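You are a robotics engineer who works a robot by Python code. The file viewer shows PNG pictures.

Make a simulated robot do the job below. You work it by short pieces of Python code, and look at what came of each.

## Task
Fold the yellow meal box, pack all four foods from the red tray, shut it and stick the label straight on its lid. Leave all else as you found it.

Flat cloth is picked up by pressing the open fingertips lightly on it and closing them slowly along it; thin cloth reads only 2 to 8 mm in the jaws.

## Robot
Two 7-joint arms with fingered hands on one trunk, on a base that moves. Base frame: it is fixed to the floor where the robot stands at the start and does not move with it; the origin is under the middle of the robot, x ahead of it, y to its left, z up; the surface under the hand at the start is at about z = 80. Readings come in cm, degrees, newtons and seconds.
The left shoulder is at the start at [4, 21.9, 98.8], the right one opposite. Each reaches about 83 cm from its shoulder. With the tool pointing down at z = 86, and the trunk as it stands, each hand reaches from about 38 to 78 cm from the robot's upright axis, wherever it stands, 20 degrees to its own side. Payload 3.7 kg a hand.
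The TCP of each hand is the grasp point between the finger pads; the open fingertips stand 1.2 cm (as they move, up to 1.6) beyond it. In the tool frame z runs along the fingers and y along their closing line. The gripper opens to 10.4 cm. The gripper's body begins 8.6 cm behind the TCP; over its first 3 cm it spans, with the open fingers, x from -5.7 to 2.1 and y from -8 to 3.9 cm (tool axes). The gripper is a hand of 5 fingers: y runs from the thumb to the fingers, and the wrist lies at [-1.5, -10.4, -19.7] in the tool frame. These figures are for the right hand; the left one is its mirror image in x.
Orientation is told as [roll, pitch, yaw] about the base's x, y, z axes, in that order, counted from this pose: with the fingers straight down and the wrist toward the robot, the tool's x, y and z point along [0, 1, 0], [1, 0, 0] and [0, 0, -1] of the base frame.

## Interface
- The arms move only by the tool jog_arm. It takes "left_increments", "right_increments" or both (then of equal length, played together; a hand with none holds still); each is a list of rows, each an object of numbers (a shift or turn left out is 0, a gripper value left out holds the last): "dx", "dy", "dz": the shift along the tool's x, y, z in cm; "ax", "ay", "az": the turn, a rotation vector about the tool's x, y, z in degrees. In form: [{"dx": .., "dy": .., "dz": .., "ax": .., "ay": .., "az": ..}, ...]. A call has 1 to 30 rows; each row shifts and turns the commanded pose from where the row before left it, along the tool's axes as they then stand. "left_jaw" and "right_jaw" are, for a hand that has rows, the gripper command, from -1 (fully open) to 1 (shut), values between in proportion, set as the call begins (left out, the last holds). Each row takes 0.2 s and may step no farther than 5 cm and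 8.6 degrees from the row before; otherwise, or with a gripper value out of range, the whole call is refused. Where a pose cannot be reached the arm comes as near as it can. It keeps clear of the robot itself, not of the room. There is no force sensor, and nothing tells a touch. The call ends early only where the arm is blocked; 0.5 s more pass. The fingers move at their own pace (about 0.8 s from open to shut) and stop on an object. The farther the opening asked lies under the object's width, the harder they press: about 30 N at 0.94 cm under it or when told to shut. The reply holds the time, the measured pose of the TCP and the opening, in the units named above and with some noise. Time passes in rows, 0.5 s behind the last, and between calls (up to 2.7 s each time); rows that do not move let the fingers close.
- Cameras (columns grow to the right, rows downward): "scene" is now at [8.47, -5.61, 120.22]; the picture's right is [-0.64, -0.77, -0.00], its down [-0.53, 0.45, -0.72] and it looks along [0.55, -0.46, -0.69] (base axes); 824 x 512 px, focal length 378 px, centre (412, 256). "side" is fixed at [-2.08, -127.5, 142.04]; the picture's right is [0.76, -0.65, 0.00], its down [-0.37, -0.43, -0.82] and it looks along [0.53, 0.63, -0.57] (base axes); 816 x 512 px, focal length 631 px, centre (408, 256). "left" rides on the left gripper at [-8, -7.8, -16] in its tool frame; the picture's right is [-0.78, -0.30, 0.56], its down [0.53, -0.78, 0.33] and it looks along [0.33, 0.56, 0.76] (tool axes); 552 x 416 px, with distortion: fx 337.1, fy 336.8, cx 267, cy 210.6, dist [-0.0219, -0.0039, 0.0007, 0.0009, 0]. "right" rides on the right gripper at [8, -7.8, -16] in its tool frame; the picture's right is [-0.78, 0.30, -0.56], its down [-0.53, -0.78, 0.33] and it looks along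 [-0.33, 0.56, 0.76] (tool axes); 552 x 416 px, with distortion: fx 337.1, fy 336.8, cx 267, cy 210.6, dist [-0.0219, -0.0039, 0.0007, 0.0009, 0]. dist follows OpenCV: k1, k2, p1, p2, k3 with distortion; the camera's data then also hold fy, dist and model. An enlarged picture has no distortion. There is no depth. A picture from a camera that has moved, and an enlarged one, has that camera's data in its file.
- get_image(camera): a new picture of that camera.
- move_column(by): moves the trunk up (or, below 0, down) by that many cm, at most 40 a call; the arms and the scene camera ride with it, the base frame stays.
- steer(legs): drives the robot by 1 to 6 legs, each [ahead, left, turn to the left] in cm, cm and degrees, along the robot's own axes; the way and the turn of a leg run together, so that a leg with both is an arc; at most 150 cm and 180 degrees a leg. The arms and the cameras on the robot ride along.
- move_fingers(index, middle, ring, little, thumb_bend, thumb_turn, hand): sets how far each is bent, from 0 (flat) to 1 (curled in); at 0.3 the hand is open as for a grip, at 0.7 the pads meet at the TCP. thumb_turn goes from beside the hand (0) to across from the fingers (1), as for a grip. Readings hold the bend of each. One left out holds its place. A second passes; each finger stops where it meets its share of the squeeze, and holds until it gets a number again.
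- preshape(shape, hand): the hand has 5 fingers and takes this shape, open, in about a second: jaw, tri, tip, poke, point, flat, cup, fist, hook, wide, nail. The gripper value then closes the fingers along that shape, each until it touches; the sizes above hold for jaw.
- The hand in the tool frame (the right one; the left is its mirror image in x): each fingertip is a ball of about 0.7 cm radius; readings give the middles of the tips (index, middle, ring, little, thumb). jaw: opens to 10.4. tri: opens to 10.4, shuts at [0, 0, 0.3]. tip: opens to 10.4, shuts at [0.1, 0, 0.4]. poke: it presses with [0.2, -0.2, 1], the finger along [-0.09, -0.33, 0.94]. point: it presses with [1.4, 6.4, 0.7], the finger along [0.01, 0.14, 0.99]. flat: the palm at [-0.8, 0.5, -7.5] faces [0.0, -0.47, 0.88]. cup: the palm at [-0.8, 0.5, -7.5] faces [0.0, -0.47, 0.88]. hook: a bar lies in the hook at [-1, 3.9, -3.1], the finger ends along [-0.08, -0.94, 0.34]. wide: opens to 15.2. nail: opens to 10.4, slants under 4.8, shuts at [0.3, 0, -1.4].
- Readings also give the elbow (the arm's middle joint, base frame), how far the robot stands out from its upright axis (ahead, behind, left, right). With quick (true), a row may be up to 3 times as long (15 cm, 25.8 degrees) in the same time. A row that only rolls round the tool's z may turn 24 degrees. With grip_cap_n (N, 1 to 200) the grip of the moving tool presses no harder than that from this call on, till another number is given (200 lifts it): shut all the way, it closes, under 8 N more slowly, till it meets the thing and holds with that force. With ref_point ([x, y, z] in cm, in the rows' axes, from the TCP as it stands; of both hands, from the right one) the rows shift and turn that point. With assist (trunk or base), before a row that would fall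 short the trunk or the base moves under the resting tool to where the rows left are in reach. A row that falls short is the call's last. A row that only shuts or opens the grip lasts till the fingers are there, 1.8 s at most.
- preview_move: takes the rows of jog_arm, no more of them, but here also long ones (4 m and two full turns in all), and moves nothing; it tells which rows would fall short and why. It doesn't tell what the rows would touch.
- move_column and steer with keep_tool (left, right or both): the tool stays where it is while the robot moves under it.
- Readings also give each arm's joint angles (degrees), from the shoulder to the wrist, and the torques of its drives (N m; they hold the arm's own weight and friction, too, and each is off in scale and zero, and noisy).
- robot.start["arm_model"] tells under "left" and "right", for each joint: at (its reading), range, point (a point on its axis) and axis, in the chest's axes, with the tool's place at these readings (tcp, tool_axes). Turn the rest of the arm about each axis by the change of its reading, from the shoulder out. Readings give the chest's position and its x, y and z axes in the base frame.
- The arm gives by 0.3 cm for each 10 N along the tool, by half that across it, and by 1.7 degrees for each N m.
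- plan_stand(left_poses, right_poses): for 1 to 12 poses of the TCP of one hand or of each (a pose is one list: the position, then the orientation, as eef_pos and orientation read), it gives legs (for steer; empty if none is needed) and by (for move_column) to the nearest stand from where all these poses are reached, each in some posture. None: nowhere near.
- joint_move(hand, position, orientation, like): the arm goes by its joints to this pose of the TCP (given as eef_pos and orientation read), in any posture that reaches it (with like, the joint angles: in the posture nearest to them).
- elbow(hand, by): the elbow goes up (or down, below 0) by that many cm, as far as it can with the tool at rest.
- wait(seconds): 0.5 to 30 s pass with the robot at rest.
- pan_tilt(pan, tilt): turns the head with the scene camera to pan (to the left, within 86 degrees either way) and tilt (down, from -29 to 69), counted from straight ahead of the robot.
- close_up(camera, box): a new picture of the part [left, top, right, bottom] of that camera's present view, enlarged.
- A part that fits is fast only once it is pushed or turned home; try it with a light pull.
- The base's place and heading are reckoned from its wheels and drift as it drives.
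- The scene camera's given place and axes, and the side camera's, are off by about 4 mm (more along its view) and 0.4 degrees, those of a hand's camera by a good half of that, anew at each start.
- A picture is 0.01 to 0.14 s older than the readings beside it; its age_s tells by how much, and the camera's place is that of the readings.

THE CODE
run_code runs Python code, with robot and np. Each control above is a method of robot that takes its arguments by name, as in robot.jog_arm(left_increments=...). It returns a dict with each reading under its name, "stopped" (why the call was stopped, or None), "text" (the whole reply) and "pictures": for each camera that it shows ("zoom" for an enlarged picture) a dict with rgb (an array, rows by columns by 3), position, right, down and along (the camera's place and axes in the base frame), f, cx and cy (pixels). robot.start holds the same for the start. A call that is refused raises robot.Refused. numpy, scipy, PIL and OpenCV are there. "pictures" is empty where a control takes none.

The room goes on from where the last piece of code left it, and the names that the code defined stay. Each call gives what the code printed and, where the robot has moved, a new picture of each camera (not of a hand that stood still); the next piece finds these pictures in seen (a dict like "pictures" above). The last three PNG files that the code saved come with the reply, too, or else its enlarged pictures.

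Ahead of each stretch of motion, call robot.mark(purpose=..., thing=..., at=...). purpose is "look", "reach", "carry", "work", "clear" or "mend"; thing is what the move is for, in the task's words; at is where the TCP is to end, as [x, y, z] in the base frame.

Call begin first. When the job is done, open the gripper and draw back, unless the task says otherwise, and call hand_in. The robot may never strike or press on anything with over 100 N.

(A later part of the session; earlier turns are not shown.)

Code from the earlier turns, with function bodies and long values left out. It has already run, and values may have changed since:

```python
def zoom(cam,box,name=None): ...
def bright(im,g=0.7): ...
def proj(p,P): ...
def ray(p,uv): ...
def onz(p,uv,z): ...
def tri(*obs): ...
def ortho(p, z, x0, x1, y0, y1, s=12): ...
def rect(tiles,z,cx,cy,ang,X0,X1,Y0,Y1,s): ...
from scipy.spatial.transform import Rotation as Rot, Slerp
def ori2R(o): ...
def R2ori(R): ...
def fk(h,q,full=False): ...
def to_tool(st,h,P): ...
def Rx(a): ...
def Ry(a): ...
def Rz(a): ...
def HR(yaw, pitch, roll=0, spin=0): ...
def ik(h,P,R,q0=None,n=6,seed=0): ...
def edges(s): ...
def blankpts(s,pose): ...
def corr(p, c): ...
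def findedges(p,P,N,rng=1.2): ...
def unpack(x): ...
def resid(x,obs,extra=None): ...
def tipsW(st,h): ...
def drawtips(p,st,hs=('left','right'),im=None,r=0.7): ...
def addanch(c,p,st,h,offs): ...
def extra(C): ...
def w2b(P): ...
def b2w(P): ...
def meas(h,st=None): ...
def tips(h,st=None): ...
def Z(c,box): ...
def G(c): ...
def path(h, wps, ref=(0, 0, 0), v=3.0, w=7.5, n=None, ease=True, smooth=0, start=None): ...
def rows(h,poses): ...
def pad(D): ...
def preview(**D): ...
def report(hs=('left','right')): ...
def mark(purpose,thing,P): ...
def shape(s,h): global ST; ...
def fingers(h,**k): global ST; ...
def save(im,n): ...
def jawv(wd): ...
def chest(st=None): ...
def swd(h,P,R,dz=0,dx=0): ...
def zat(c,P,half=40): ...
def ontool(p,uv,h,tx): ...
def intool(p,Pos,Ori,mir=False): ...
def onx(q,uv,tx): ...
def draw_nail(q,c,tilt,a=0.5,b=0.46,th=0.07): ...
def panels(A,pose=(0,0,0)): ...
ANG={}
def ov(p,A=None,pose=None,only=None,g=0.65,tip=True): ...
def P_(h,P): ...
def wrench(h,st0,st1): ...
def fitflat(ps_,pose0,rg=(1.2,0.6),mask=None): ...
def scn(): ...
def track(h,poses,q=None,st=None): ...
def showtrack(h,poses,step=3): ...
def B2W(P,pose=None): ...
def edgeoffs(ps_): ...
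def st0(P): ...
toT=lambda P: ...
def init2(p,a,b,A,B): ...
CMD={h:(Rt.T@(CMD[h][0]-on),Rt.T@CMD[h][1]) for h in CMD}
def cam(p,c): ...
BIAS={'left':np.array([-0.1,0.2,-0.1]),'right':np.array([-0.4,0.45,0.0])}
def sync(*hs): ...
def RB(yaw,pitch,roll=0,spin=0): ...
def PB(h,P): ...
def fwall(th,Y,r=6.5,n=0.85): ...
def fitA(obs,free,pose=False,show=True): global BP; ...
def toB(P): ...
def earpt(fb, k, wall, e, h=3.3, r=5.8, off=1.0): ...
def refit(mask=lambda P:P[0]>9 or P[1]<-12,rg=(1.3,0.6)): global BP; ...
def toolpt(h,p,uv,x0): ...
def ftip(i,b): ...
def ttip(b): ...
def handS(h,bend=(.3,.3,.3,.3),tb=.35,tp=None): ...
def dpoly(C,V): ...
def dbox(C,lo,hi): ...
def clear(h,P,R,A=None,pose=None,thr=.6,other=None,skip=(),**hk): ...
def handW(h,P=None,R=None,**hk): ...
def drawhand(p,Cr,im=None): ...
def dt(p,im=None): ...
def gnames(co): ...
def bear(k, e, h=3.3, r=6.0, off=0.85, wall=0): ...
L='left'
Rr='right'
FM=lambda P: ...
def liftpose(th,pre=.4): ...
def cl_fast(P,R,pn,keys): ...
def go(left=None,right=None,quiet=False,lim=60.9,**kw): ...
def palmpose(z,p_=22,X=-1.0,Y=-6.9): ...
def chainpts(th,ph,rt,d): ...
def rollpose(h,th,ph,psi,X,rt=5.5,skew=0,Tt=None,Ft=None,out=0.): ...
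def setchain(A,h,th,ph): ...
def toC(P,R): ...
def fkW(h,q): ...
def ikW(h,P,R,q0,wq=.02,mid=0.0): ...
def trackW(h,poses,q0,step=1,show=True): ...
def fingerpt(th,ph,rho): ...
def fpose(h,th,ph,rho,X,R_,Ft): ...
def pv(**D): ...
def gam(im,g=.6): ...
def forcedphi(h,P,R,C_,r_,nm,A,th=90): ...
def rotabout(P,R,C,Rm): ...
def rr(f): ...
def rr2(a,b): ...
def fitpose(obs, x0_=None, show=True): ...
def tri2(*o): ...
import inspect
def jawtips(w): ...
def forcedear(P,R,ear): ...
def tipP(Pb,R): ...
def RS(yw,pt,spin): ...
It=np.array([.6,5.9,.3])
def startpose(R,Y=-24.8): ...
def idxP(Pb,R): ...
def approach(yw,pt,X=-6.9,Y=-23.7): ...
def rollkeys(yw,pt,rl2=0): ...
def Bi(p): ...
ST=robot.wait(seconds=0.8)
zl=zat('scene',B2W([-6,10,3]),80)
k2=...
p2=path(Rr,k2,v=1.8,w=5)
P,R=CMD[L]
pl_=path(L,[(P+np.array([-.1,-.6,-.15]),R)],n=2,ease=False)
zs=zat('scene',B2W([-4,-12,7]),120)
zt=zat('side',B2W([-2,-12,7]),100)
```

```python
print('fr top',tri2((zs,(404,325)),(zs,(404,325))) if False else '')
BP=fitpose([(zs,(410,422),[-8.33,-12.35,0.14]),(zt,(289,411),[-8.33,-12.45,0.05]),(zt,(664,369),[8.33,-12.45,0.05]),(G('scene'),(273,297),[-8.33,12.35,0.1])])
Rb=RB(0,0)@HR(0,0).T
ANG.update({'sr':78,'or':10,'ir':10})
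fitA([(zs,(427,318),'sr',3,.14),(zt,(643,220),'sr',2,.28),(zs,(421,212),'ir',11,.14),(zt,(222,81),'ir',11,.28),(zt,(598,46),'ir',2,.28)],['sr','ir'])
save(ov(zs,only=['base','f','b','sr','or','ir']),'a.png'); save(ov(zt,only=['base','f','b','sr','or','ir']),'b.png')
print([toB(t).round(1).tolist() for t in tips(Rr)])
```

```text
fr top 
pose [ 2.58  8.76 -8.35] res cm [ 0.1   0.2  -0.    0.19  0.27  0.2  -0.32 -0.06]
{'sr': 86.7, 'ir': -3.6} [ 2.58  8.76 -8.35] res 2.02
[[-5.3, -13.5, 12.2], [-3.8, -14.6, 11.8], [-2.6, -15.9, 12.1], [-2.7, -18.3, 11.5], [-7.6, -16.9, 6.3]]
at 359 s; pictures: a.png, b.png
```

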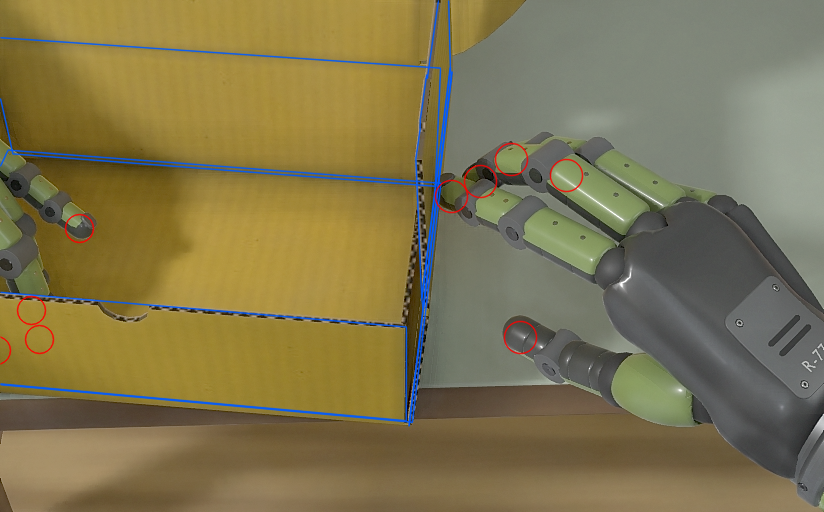

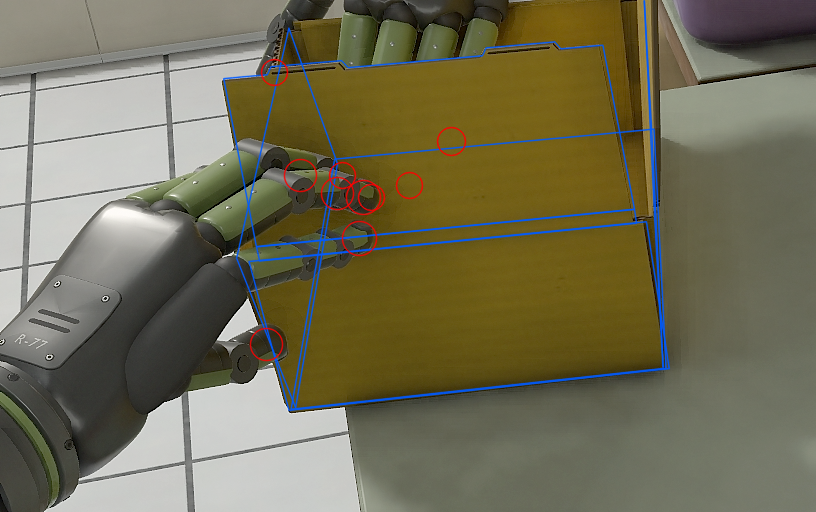

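```python
BP=np.array([2.55,8.85,-8.3]); Rb=RB(0,0)@HR(0,0).T
tpR=np.array([[.62,5.9,.35],[-1.1,5.9,.4],[-2.8,6,0],[-4.2,4.4,-1.25],[.51,-.94,.31]]); TtR=tpR[4]
C_,r_,nm_=handS(Rr,tp=tpR); nm_=np.array(nm_)
K=[fpose(Rr,90,25,3.7,-5.0,RB(55,50),It),fpose(Rr,90,50,3.9,-4.7,RB(60,44),It),fpose(Rr,90,72,4.1,-4.4,RB(66,38),It)]
for (y_,p_,z_,X_) in ((74,30,5.6,-5.2),(82,17,5.2,-4.6),(88,6,4.6,-4.0),(90,3,3.6,-3.8)):
    R=RB(y_,p_,0); K.append((B2W([X_,-13.25,z_])-R@TtR,R))
for P,R in K:
    A=dict(ANG); ph,who=forcedphi(Rr,P,R,C_,r_,nm_,A); setchain(A,Rr,90,ph or 0); A['fr']=A['br']=90
    print(ph,who,[toB(P+R@t).round(1).tolist() for t in tpR],{k:v for k,v in clear(Rr,P,R,A,tp=tpR,thr=.4).items()})
pk=path(Rr,[Bi(k) for k in K],v=1.6,w=5)
print(len(pk),pv(right=pk)); showtrack(Rr,pk,2)
```

```text
24 indextip [[-5.0, -11.4, 12.3], [-3.6, -12.3, 12.3], [-2.3, -13.5, 12.6], [-2.3, -15.9, 12.2], [-7.4, -15.1, 7.1]] {'ir:indextip': 0.03}
50 indextip [[-4.7, -9.6, 11.7], [-3.2, -10.4, 11.7], [-1.8, -11.5, 12.0], [-1.6, -13.9, 11.8], [-7.1, -13.9, 7.0]] {'ir:indextip': 0.1}
72 indextip [[-4.4, -8.3, 10.6], [-2.8, -9.0, 10.5], [-1.3, -9.8, 10.9], [-0.9, -12.2, 10.9], [-6.5, -13.3, 6.4]] {'sr:thumbtip': 0.24, 'ir:indextip': 0.1, 'ir:middletip': 0.27}
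94 middletip [[-3.7, -7.5, 9.0], [-2.0, -8.0, 8.9], [-0.4, -8.5, 9.3], [0.4, -10.9, 9.6], [-5.2, -13.3, 5.6]] {'sr:thumbtip': 0.2, 'ir:indextip': 0.16, 'ir:middletip': 0.08}
114 middletip [[-3.8, -6.7, 7.2], [-2.1, -7.0, 7.1], [-0.4, -7.2, 7.5], [0.7, -9.3, 8.3], [-4.6, -13.2, 5.2]] {'sr:thumbtip': 0.2, 'ir:indextip': 0.28, 'ir:middletip': 0.14, 'ir:littletip': 0.24}
128 middletip [[-3.9, -6.4, 5.3], [-2.2, -6.5, 5.2], [-0.5, -6.5, 5.6], [0.9, -8.3, 6.7], [-4.0, -13.2, 4.6]] {'sr:thumbtip': 0.2, 'ir:indextip': 0.21, 'ir:middletip': 0.14, 'ir:littletip': 0.22}
136 middletip [[-3.9, -6.4, 3.9], [-2.2, -6.4, 3.9], [-0.5, -6.3, 4.3], [0.9, -8.0, 5.4], [-3.8, -13.2, 3.6]] {'sr:thumbtip': 0.2, 'ir:indextip': 0.14, 'ir:middletip': 0.1, 'ir:littletip': 0.05}
15 15 every row is in reach
0 [ 40.  56. -66. 121. -41. -13.  99.] elb [-38. -47.  14.] wr [-21. -23.  11.] e 0.0 swd 33.6
2 [ 60.  55. -83. 119. -25. -12.  93.] elb [-34. -47.  18.] wr [-19. -22.  14.] e 0.0 swd 34.5
4 [ 78.  52. -99. 114. -14.  -5.  91.] elb [-30. -45.  23.] wr [-15. -21.  16.] e 0.0 swd 36.8
6 [  91.   47. -111.  106.  -10.    4.   93.] elb [-28. -44.  27.] wr [-12. -21.  17.] e 0.0 swd 39.9
8 [ 101.   40. -122.  100.   -9.   12.   97.] elb [-26. -41.  32.] wr [ -9. -20.  19.] e 0.0 swd 42.3
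10 [ 108.   32. -129.   94.   -9.   20.  102.] elb [-24. -37.  35.] wr [ -6. -19.  21.] e 0.0 swd 44.4
12 [ 112.   24. -135.   89.  -10.   27.  106.] elb [-23. -34.  38.] wr [ -4. -16.  23.] e 0.0 swd 46.5
14 [ 112.   19. -137.   84.  -12.   32.  107.] elb [-22. -31.  38.] wr [ -3. -14.  23.] e 0.0 swd 48.1
14 [ 112.   19. -137.   84.  -12.   32.  107.] elb [-22. -31.  38.] wr [ -3. -14.  23.] e 0.0 swd 48.1
at 359 s; pictures: scene, side
```

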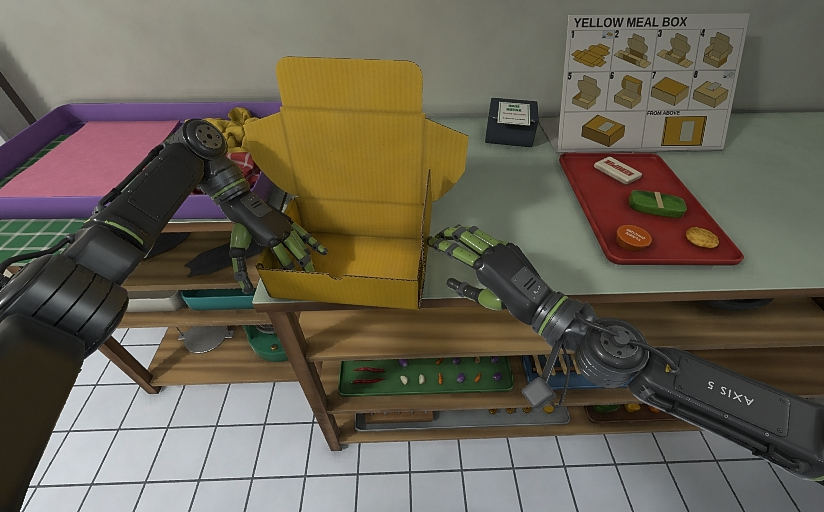

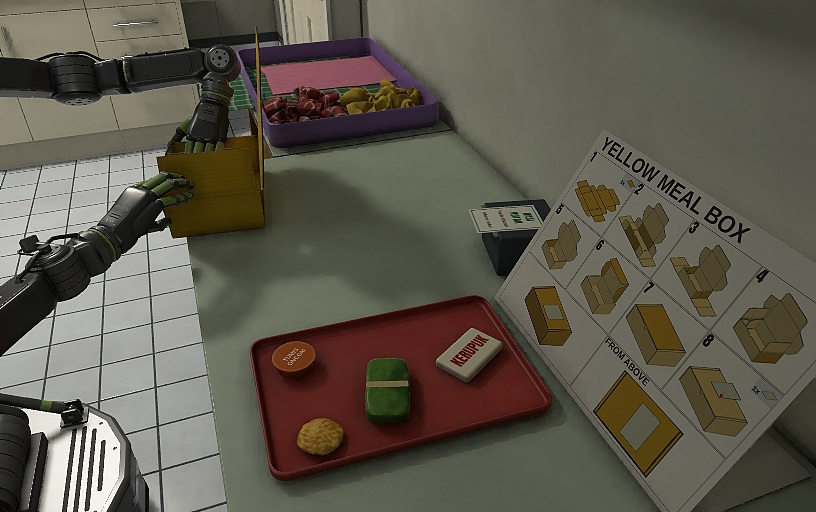

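```python
pk=path(Rr,[Bi(k) for k in K[:4]],v=1.6,w=5)
mark('work','yellow meal box: right inner wall',pk[-1][0])
go(right=pk)
print(ST['right_bend'],ST['right_fingertips'],[toB(t).round(1).tolist() for t in tips(Rr)])
zs=zat('scene',B2W([-4,-9,6]),100)
save(dt(zs,im=bright(zs['rgb'],.7)),'a.png')
zt=zat('side',B2W([0,-12,6]),90)
save(bright(zt['rgb'],.6),'b.png')
```

```text
right tcp [-3.99 -3.06  6.39] err [-0.11  0.11  0.5 ] [ 0.9 -1.   0.2] w 5.19 q [93.8, 44.9, -113.7, 103.8, -9.6, 8.1, 93.6] elb [-27. -43.  28.]
    tips [[-2.75, 1.99, 9.15], [-0.84, 1.41, 9.08], [0.64, 0.51, 9.53], [1.07, -1.91, 9.78], [-4.71, -3.44, 5.63]] tq [19.45, -2.02, 4.66, 0.32, -0.12, -0.1, 0.03]
[0.31, 0.3, 0.3, 0.43, 0.72, 0.99] [[0.91, 5.81, 0.28], [-1.07, 5.98, 0.49], [-2.79, 6.02, 0.0], [-4.18, 4.4, -1.25], [0.51, -0.94, 0.31]] [[-4.3, -7.6, 9.2], [-2.3, -7.8, 9.1], [-0.7, -8.5, 9.5], [0.1, -10.9, 9.8], [-5.4, -13.2, 5.6]]
at 362 s; pictures: scene, right, side, a.png, b.png
```

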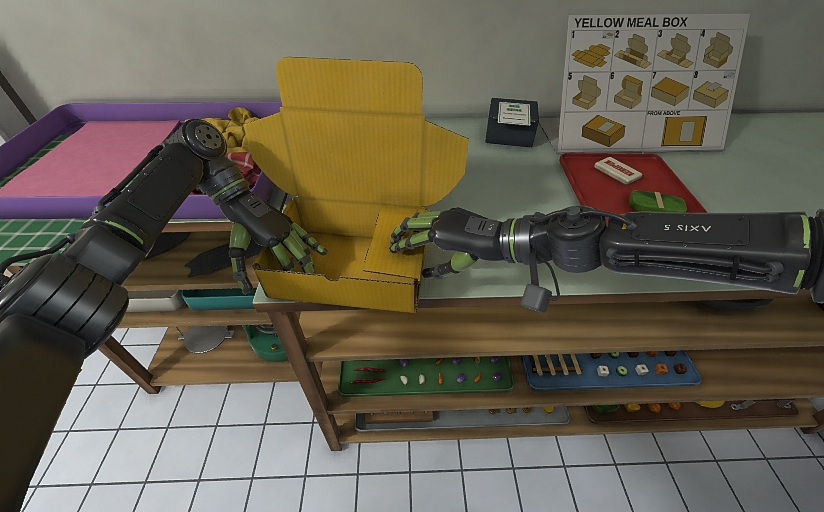

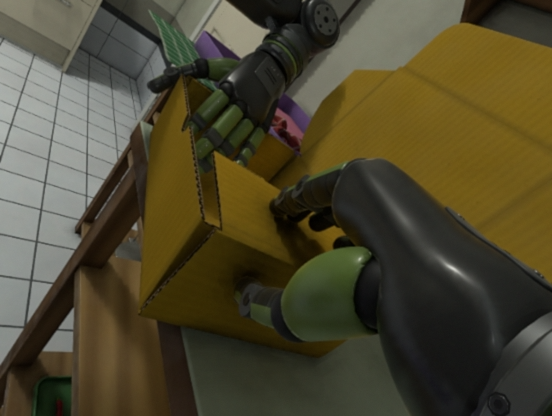

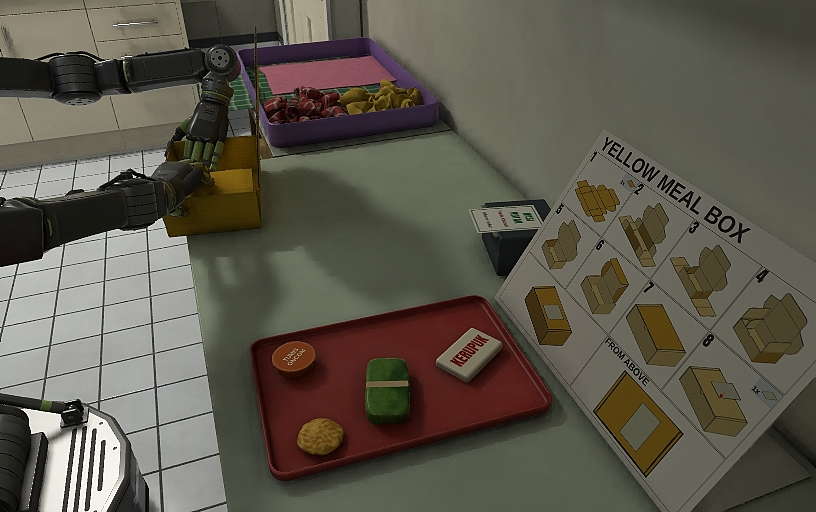

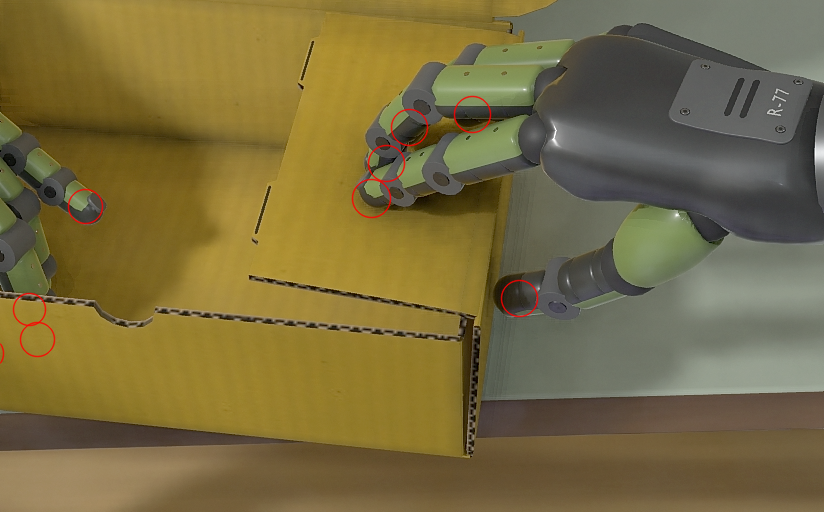

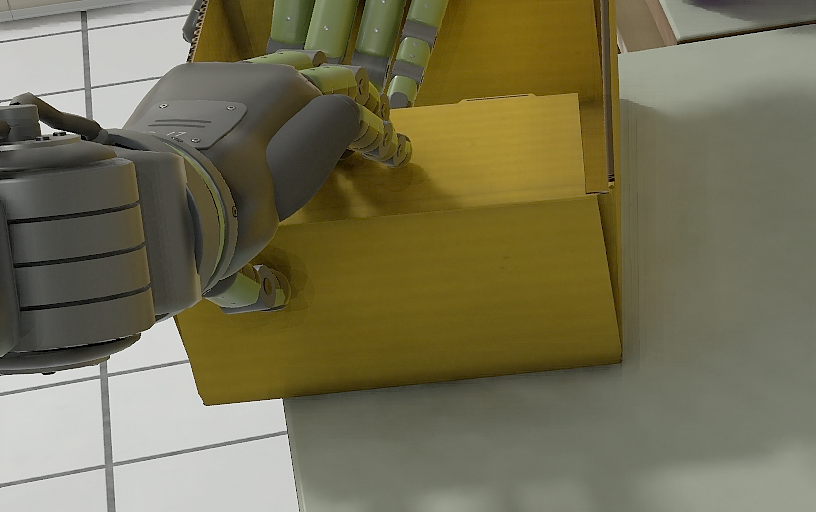

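```python
zl=zat('scene',B2W([-8,10,3]),60); save(bright(zl['rgb'],.7),'c.png')
uvl=proj(zl,B2W([-8.33,12.45,0.05])); print(uvl)
BP=fitpose([(zs,(470,456),[-8.33,-12.35,0.1]),(zt,(204,404),[-8.33,-12.45,0.05]),(zt,(621,362),[8.33,-12.45,0.05])])
Rb=RB(0,0)@HR(0,0).T
ANG.update({'sr':88,'or':45,'ir':47,'fr':90,'br':90})
fitA([(zs,(475,328),'sr',3,.14),(zt,(598,195),'sr',2,.28),(zs,(251,278),'ir',11,.14),(zt,(578,94),'ir',2,.28)],['sr','ir'])
save(ov(zs,only=['base','f','b','sr','or','ir']),'a.png'); save(ov(zt,only=['base','f','b','sr','or','ir']),'b.png'); save(ov(zl,only=['base','f','sl']),'c.png')
print([toB(t).round(1).tolist() for t in tips(Rr)])
```

```text
[339.97 337.8 ]
pose [ 2.05  9.44 -9.  ] res cm [-0.07  0.17 -0.06  0.08  0.22 -0.  ]
{'sr': 88.5, 'ir': 46.9} [ 2.05  9.44 -9.  ] res 0.2
[[-3.6, -8.1, 9.2], [-1.6, -8.4, 9.1], [0.0, -9.0, 9.5], [0.8, -11.4, 9.8], [-4.7, -13.8, 5.6]]
at 362 s; pictures: a.png, b.png, c.png
```

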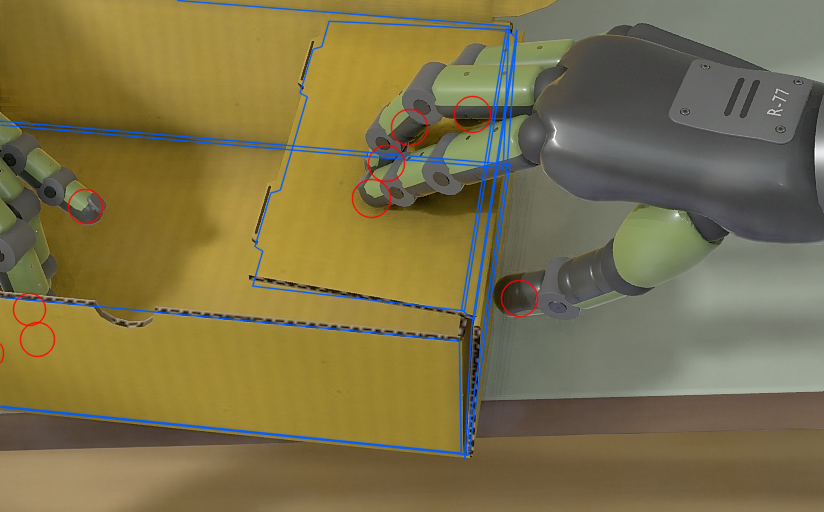

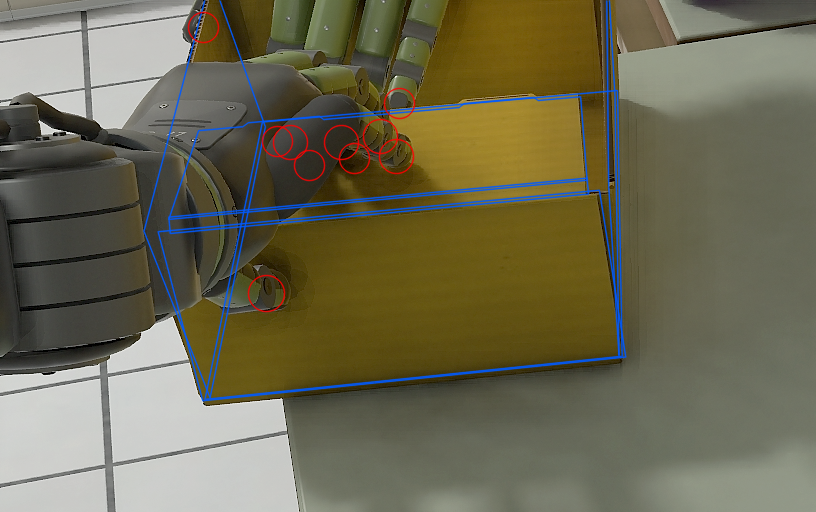

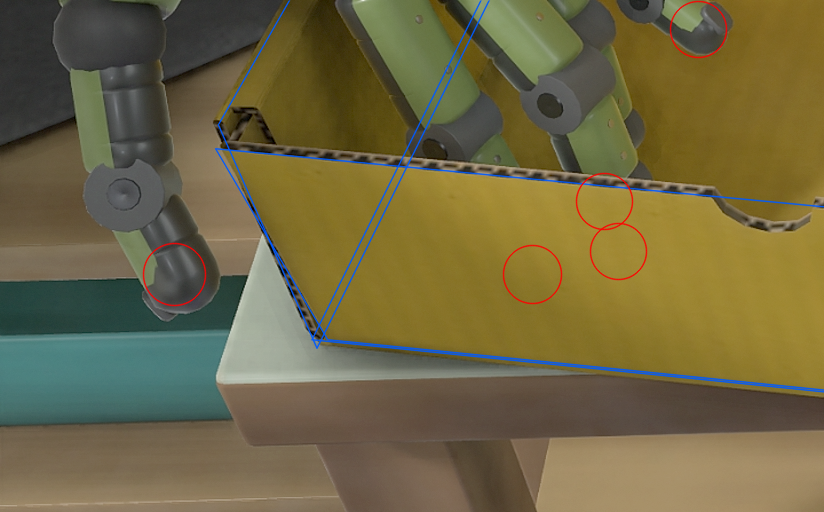

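```python
BP=np.array([2.15,9.35,-9.3]); Rb=RB(0,0)@HR(0,0).T
BIAS[Rr]=np.array([-0.1,0.1,0.5])
K=[]
for (y_,p_,z_,X_) in ((82,18,5.2,-4.4),(88,7,4.5,-4.0),(90,3,3.5,-3.8)):
    R=RB(y_,p_,0); K.append((B2W([X_,-13.2,z_])-R@TtR,R))
pk=path(Rr,[Bi(k) for k in K],v=1.6,w=5)
print(len(pk),pv(right=pk))
mark('work','yellow meal box: right inner wall',pk[-1][0])
go(right=pk)
print([toB(t).round(1).tolist() for t in tips(Rr)])
zs=zat('scene',B2W([-4,-9,5]),80)
save(dt(zs,im=bright(zs['rgb'],.7)),'a.png')
zt=zat('side',B2W([0,-12,6]),90)
save(bright(zt['rgb'],.6),'b.png')
zl=G('left'); save(bright(zl['rgb'],.7),'c.png')
```

```text
8 8 every row is in reach
right tcp [-3.13 -2.41  3.99] err [-0.14 -0.08  0.63] [ 0.8 -0.7 -0.1] w 4.8 q [113.4, 19.6, -136.4, 86.6, -13.6, 28.9, 109.7] elb [-22. -31.  38.]
    tips [[-2.7, 3.2, 3.97], [-1.08, 3.2, 4.0], [0.61, 3.05, 4.43], [1.69, 1.15, 5.58], [-3.4, -3.12, 3.76]] tq [21.49, -1.78, 4.24, -2.59, 0.06, -0.59, -0.07]
[[-3.8, -6.9, 4.0], [-2.2, -6.6, 4.0], [-0.5, -6.5, 4.4], [0.9, -8.2, 5.6], [-3.5, -13.2, 3.8]]
at 364 s; pictures: scene, right, side, a.png, b.png, c.png
```

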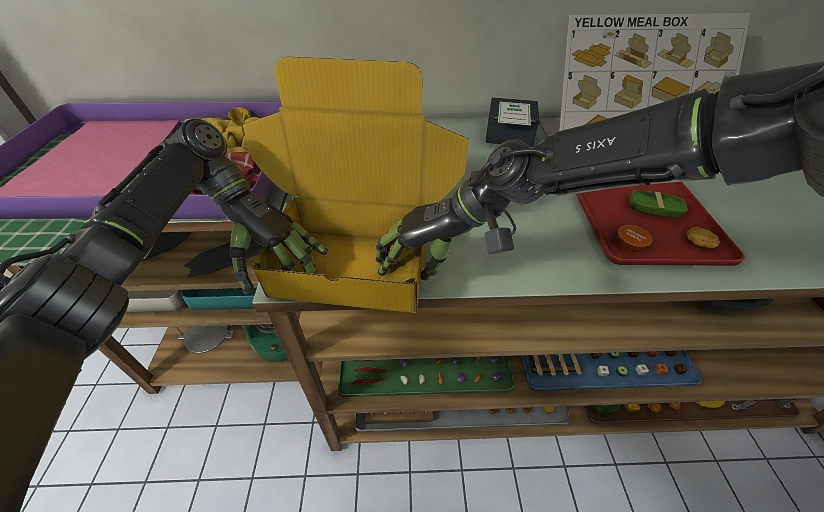

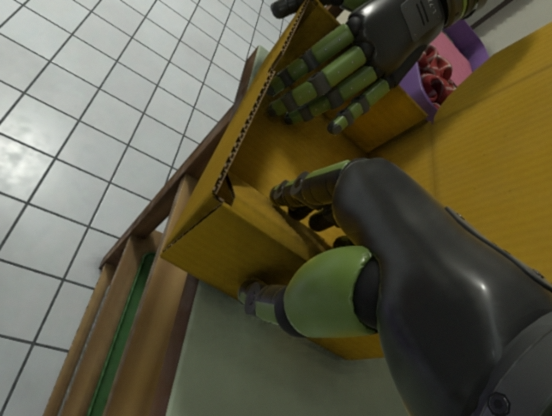

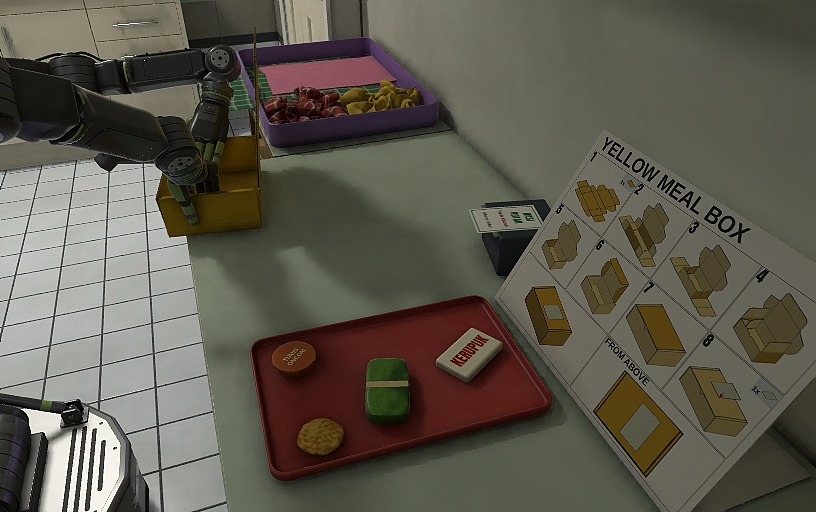

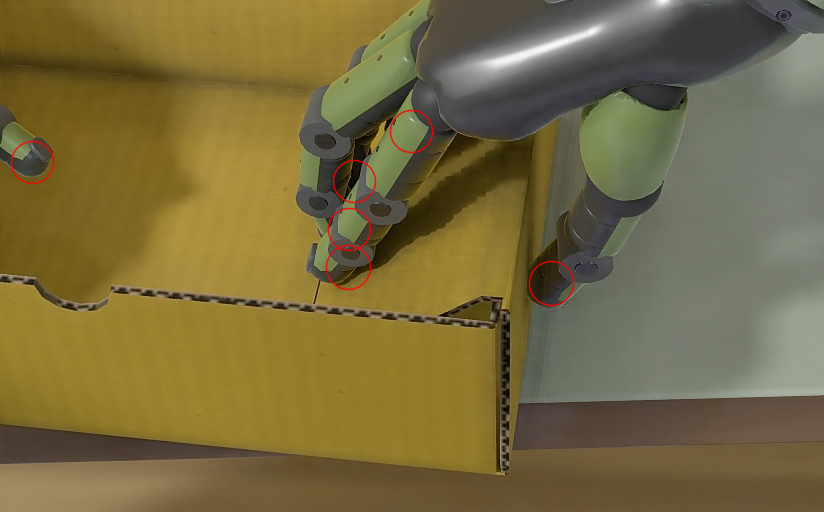

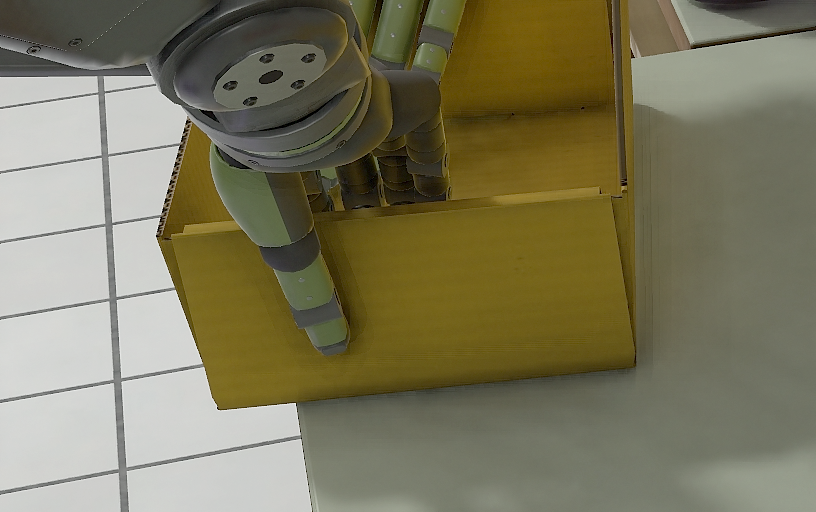

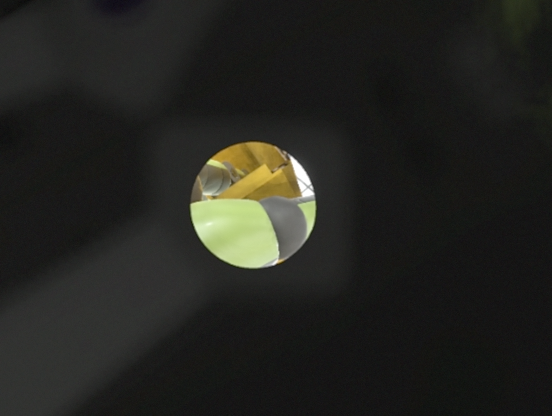

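```python
mark('work','yellow meal box: right tabs',CMD[Rr][0])
fingers(Rr,index=.67,middle=.67,ring=.67,little=.67)
report([Rr]); print([toB(t).round(1).tolist() for t in tips(Rr)])
zs=zat('scene',B2W([-6,-11,5.5]),50)
save(bright(zs['rgb'],.7),'a.png')
zt=zat('side',B2W([0,-12,6]),70)
save(bright(zt['rgb'],.6),'b.png')
zr=zat('right',B2W([-7,-12,7]),70); save(bright(zr['rgb'],.7),'c.png')
```

```text
right [0.57, 0.42, 0.59, 0.54, 0.71, 1.0] [[0.73, 2.28, 0.63], [-1.16, 4.29, 0.32], [-2.79, 2.1, 0.09], [-5.19, 2.44, -0.87], [0.1, -0.76, 0.3]]
right tcp [-3.01 -2.27  3.9 ] err [-0.03  0.07  0.54] [ 0.6 -0.9  0.1] w 1.64 q [113.2, 19.2, -136.5, 86.4, -13.8, 28.8, 109.7] elb [-22. -31.  38.]
    tips [[-3.35, 0.14, 3.41], [-1.17, 1.79, 3.87], [0.08, -0.64, 3.98], [2.48, -0.75, 5.0], [-3.22, -2.98, 3.55]] tq [21.44, -1.81, 4.49, -1.45, 0.3, 0.11, 0.1]
[[-3.9, -10.0, 3.4], [-2.1, -8.0, 3.9], [-0.4, -10.2, 4.0], [2.0, -9.9, 5.0], [-3.3, -13.0, 3.6]]
at 366 s; pictures: scene, right, side, a.png, b.png, c.png
```

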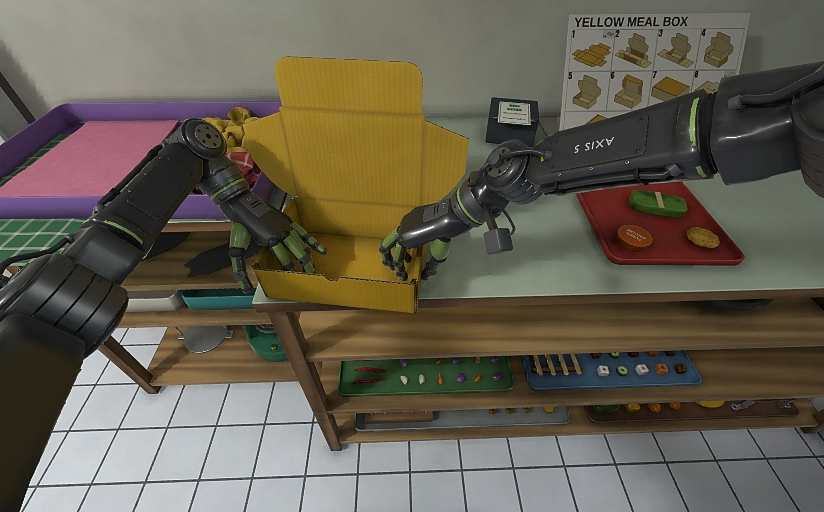

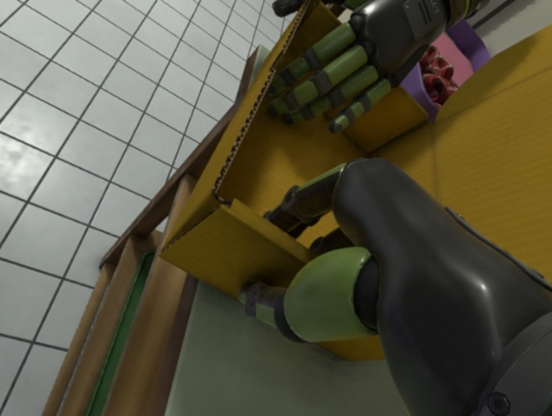

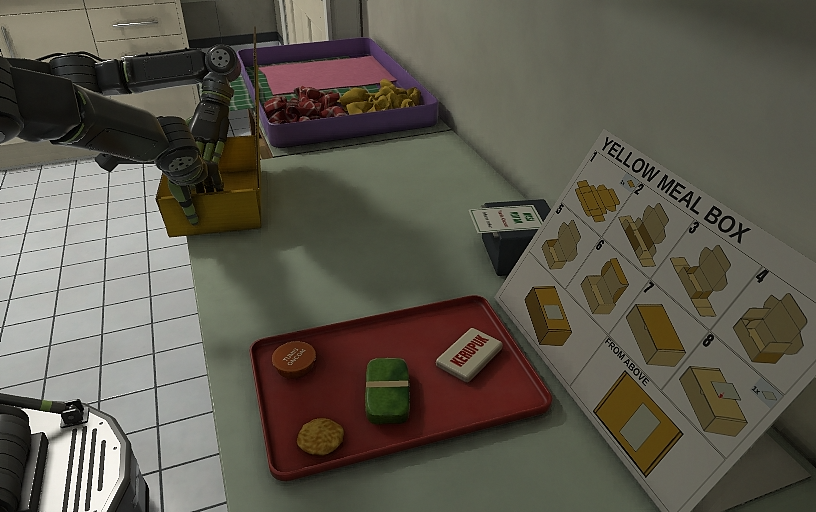

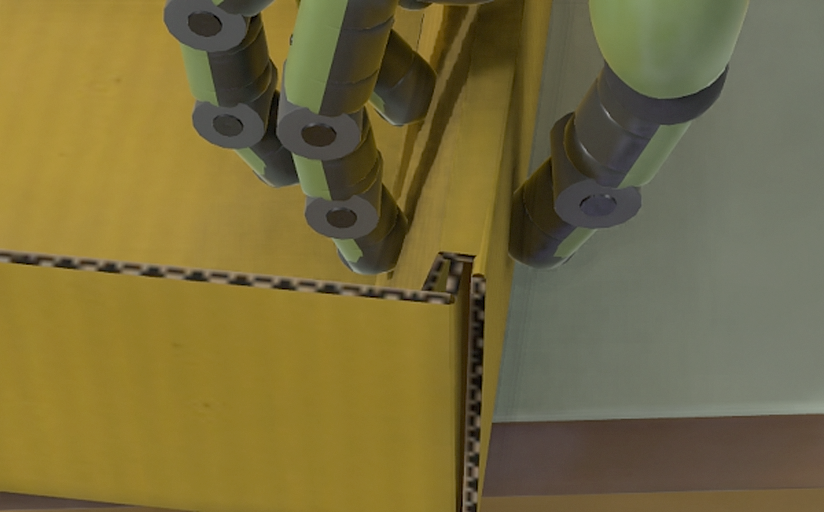

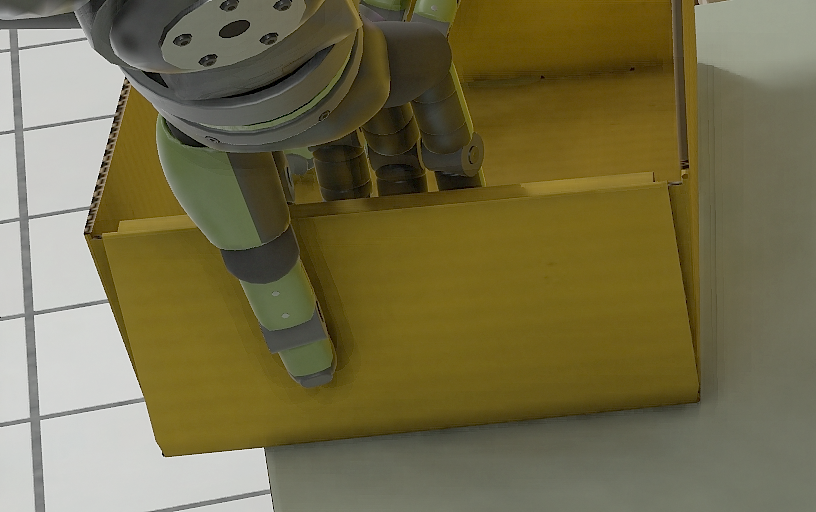

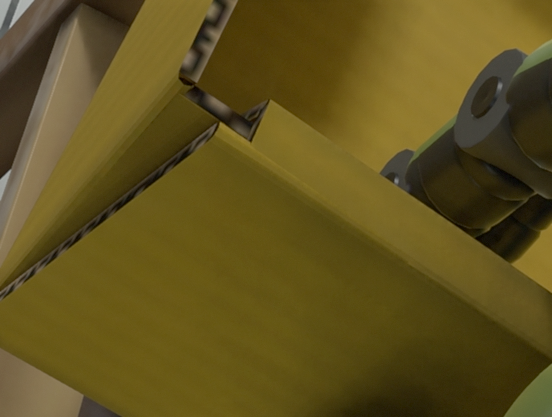

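```python
ST=robot.wait(seconds=0.8)
print(ST['right_bend'],ST['right_fingertips']); report([Rr]); print([toB(t).round(1).tolist() for t in tips(Rr)])
zs=zat('scene',B2W([-6,-11,5.5]),50)
save(bright(zs['rgb'],.7),'a.png')
zt=zat('side',B2W([0,-12,6]),70)
save(bright(zt['rgb'],.6),'b.png')
zr=zat('right',B2W([-7,-12,7]),70); save(bright(zr['rgb'],.7),'c.png')
```

```text
[0.57, 0.42, 0.6, 0.54, 0.71, 1.0] [[0.74, 2.13, 0.63], [-1.16, 4.29, 0.32], [-2.79, 1.98, 0.11], [-5.19, 2.44, -0.87], [0.03, -0.9, 0.31]]
right tcp [-2.93 -2.2   3.94] err [0.06 0.13 0.58] [ 0.6 -0.9  0.2] w 1.63 q [113.2, 19.2, -136.4, 86.4, -13.8, 28.8, 109.7] elb [-22. -31.  38.]
    tips [[-3.31, 0.05, 3.44], [-1.1, 1.86, 3.91], [0.14, -0.69, 4.0], [2.56, -0.68, 5.04], [-3.09, -3.07, 3.57]] tq [21.97, -1.06, 3.87, -0.9, 0.19, 0.28, 0.15]
[[-3.9, -10.1, 3.4], [-2.0, -7.9, 3.9], [-0.4, -10.2, 4.0], [2.0, -9.8, 5.0], [-3.2, -13.1, 3.6]]
at 366 s; pictures: scene, side, a.png, b.png, c.png
```

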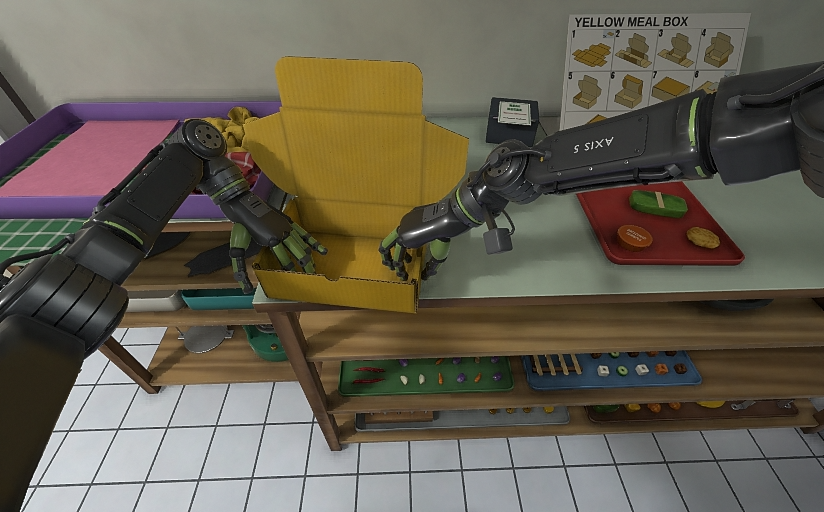

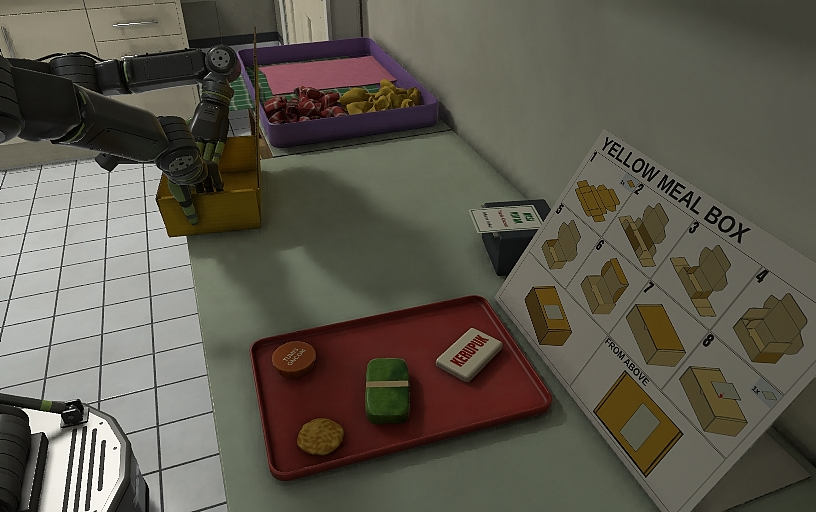

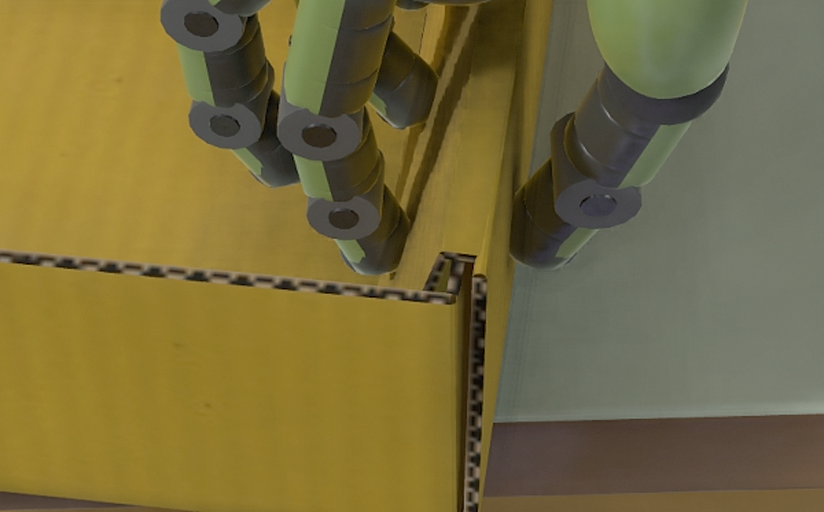

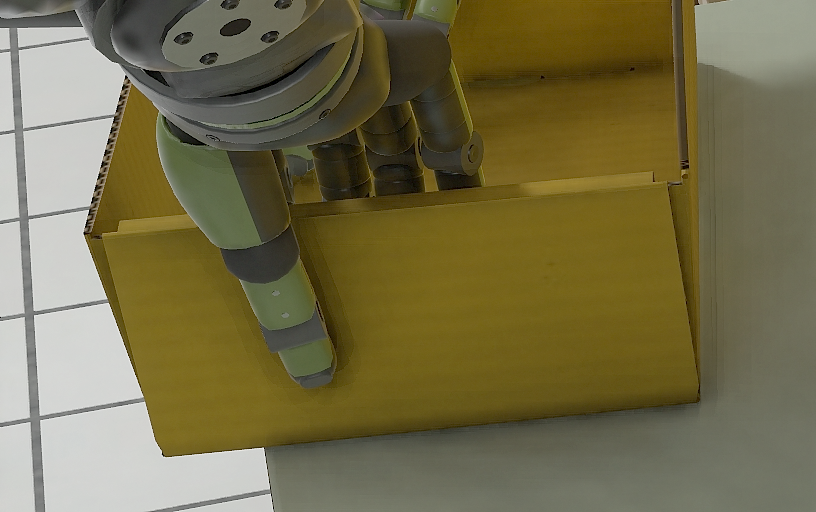

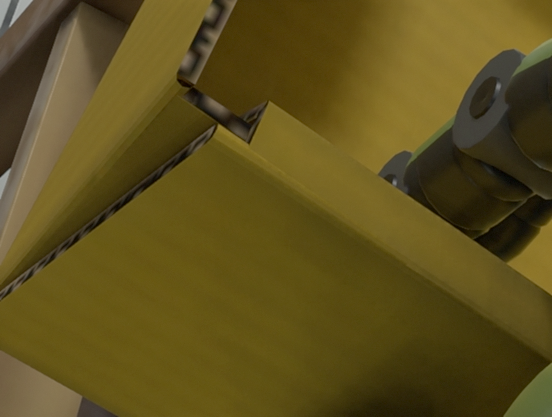

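```python
go(right=[CMD[Rr]],grip_cap_n=18,quiet=True)
fingers(Rr,index=.7,middle=.7,ring=.7,little=.7)
report([Rr]); print([toB(t).round(1).tolist() for t in tips(Rr)])
zs=zat('scene',B2W([-6,-11,5.5]),50)
save(bright(zs['rgb'],.7),'a.png')
zt=zat('side',B2W([0,-12,6]),70)
save(bright(zt['rgb'],.6),'b.png')
zr=zat('right',B2W([-7,-12,7]),70); save(bright(zr['rgb'],.7),'c.png')
```

```text
right [0.56, 0.54, 0.59, 0.58, 0.69, 1.0] [[0.73, 2.09, 0.7], [-1.18, 2.43, 0.72], [-3.06, 1.94, 0.29], [-4.66, 1.98, -0.79], [-0.23, -1.0, 0.29]]
right tcp [-3.07 -2.15  4.12] err [-0.09  0.18  0.76] [ 0.7 -1.   0.2] w 1.73 q [113.2, 19.4, -136.2, 86.7, -13.8, 28.6, 109.5] elb [-22. -31.  38.]
    tips [[-3.45, 0.07, 3.55], [-1.51, 0.1, 3.59], [0.26, -0.7, 4.01], [1.82, -0.98, 5.12], [-2.99, -3.15, 3.77]] tq [20.6, 0.36, 2.79, -2.65, -0.27, -0.34, -0.02]
[[-4.0, -10.1, 3.6], [-2.1, -9.7, 3.6], [-0.2, -10.2, 4.0], [1.3, -10.3, 5.1], [-3.1, -13.2, 3.8]]
at 369 s; pictures: scene, side, a.png, b.png, c.png
```

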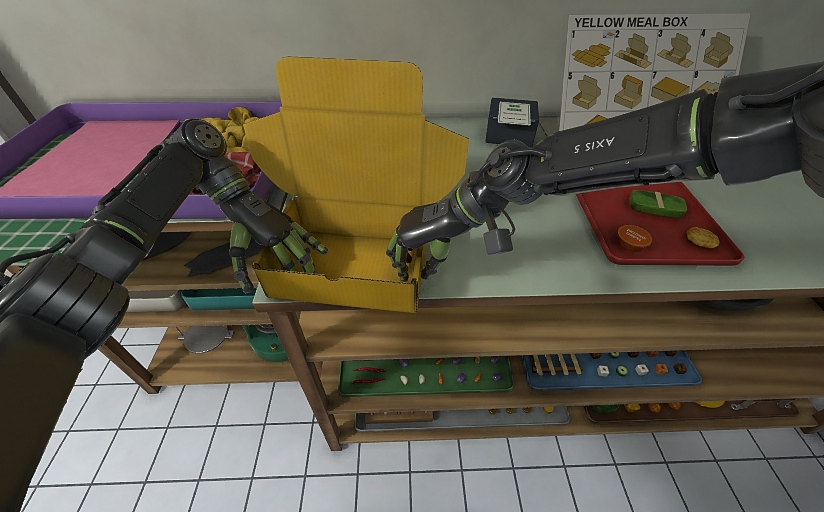

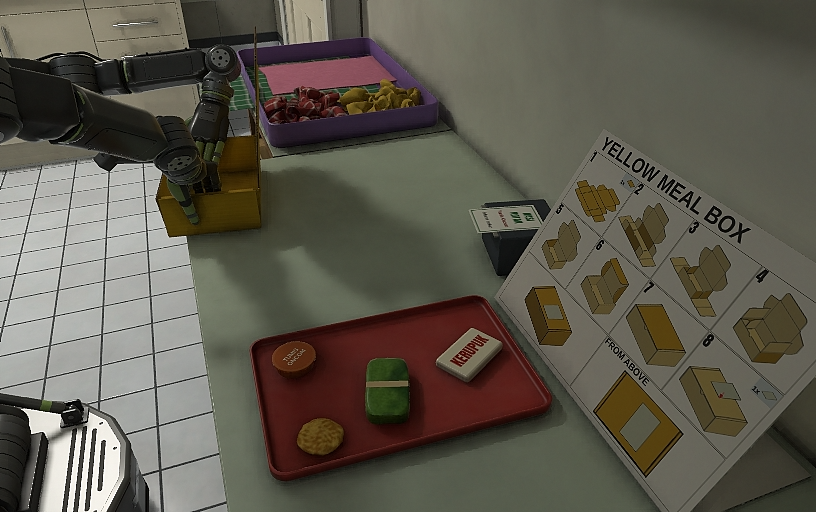

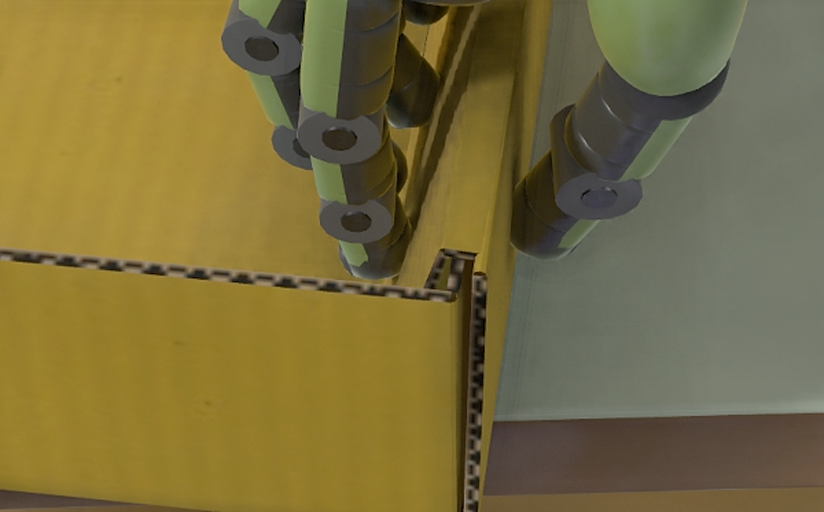

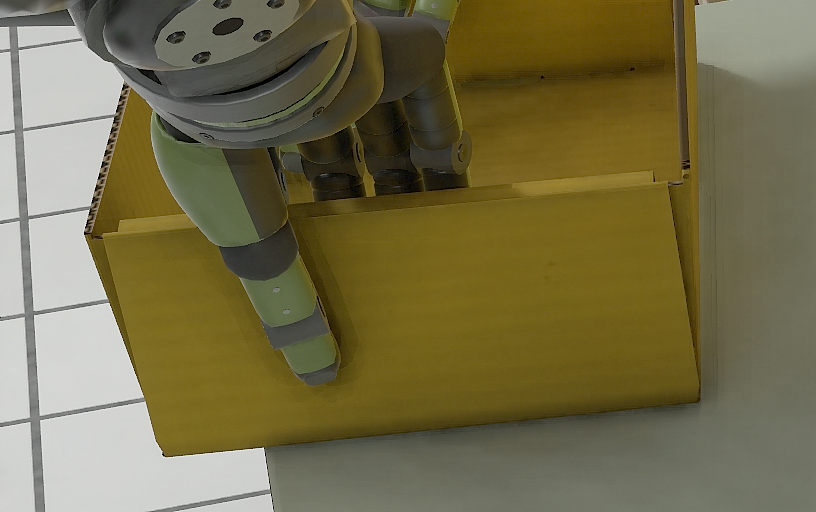

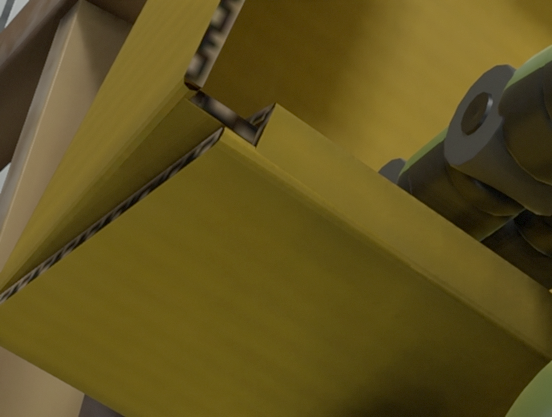

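```python
P,R=CMD[Rr]; th_=np.array([-.2,-1.0,.3])
Rn=Rot.from_rotvec(Rb[:,0]*np.radians(8)).as_matrix()@R
print((Rn@np.array([0,1,0]))[2],(R@np.array([0,1,0]))[2])
pk=path(Rr,[(P+R@th_,Rn)],ref=th_,n=3,ease=False)
print(pv(right=pk))
go(right=pk,grip_cap_n=26)
print(ST['right_bend'],[toB(t).round(1).tolist() for t in tips(Rr)])
zs=zat('scene',B2W([-6,-11,5.5]),50)
save(bright(zs['rgb'],.7),'a.png')
zt=zat('side',B2W([0,-12,6]),70)
save(bright(zt['rgb'],.6),'b.png')
zr=zat('right',B2W([-7,-12,7]),70); save(bright(zr['rgb'],.7),'c.png')
```

```text
0.19080899537654478 0.05233595624294382
3 every row is in reach
right tcp [-3.14 -2.13  4.07] err [-0.15  0.26  0.58] [ 0.6 -0.9  0.1] w 1.6 q [107.8, 26.2, -130.2, 88.2, -12.9, 27.5, 103.0] elb [-22. -34.  36.]
    tips [[-3.51, -0.09, 3.68], [-1.72, -0.38, 3.63], [0.3, -0.7, 4.08], [1.77, -1.24, 5.35], [-2.94, -2.98, 3.6]] tq [21.89, -0.22, 4.39, -1.86, 0.15, -0.29, 0.07]
[0.56, 0.58, 0.59, 0.59, 0.69, 1.0] [[-4.1, -10.2, 3.7], [-2.2, -10.2, 3.6], [-0.2, -10.2, 4.1], [1.3, -10.5, 5.3], [-3.0, -13.0, 3.6]]
at 370 s; pictures: scene, right, side, a.png, b.png, c.png
```

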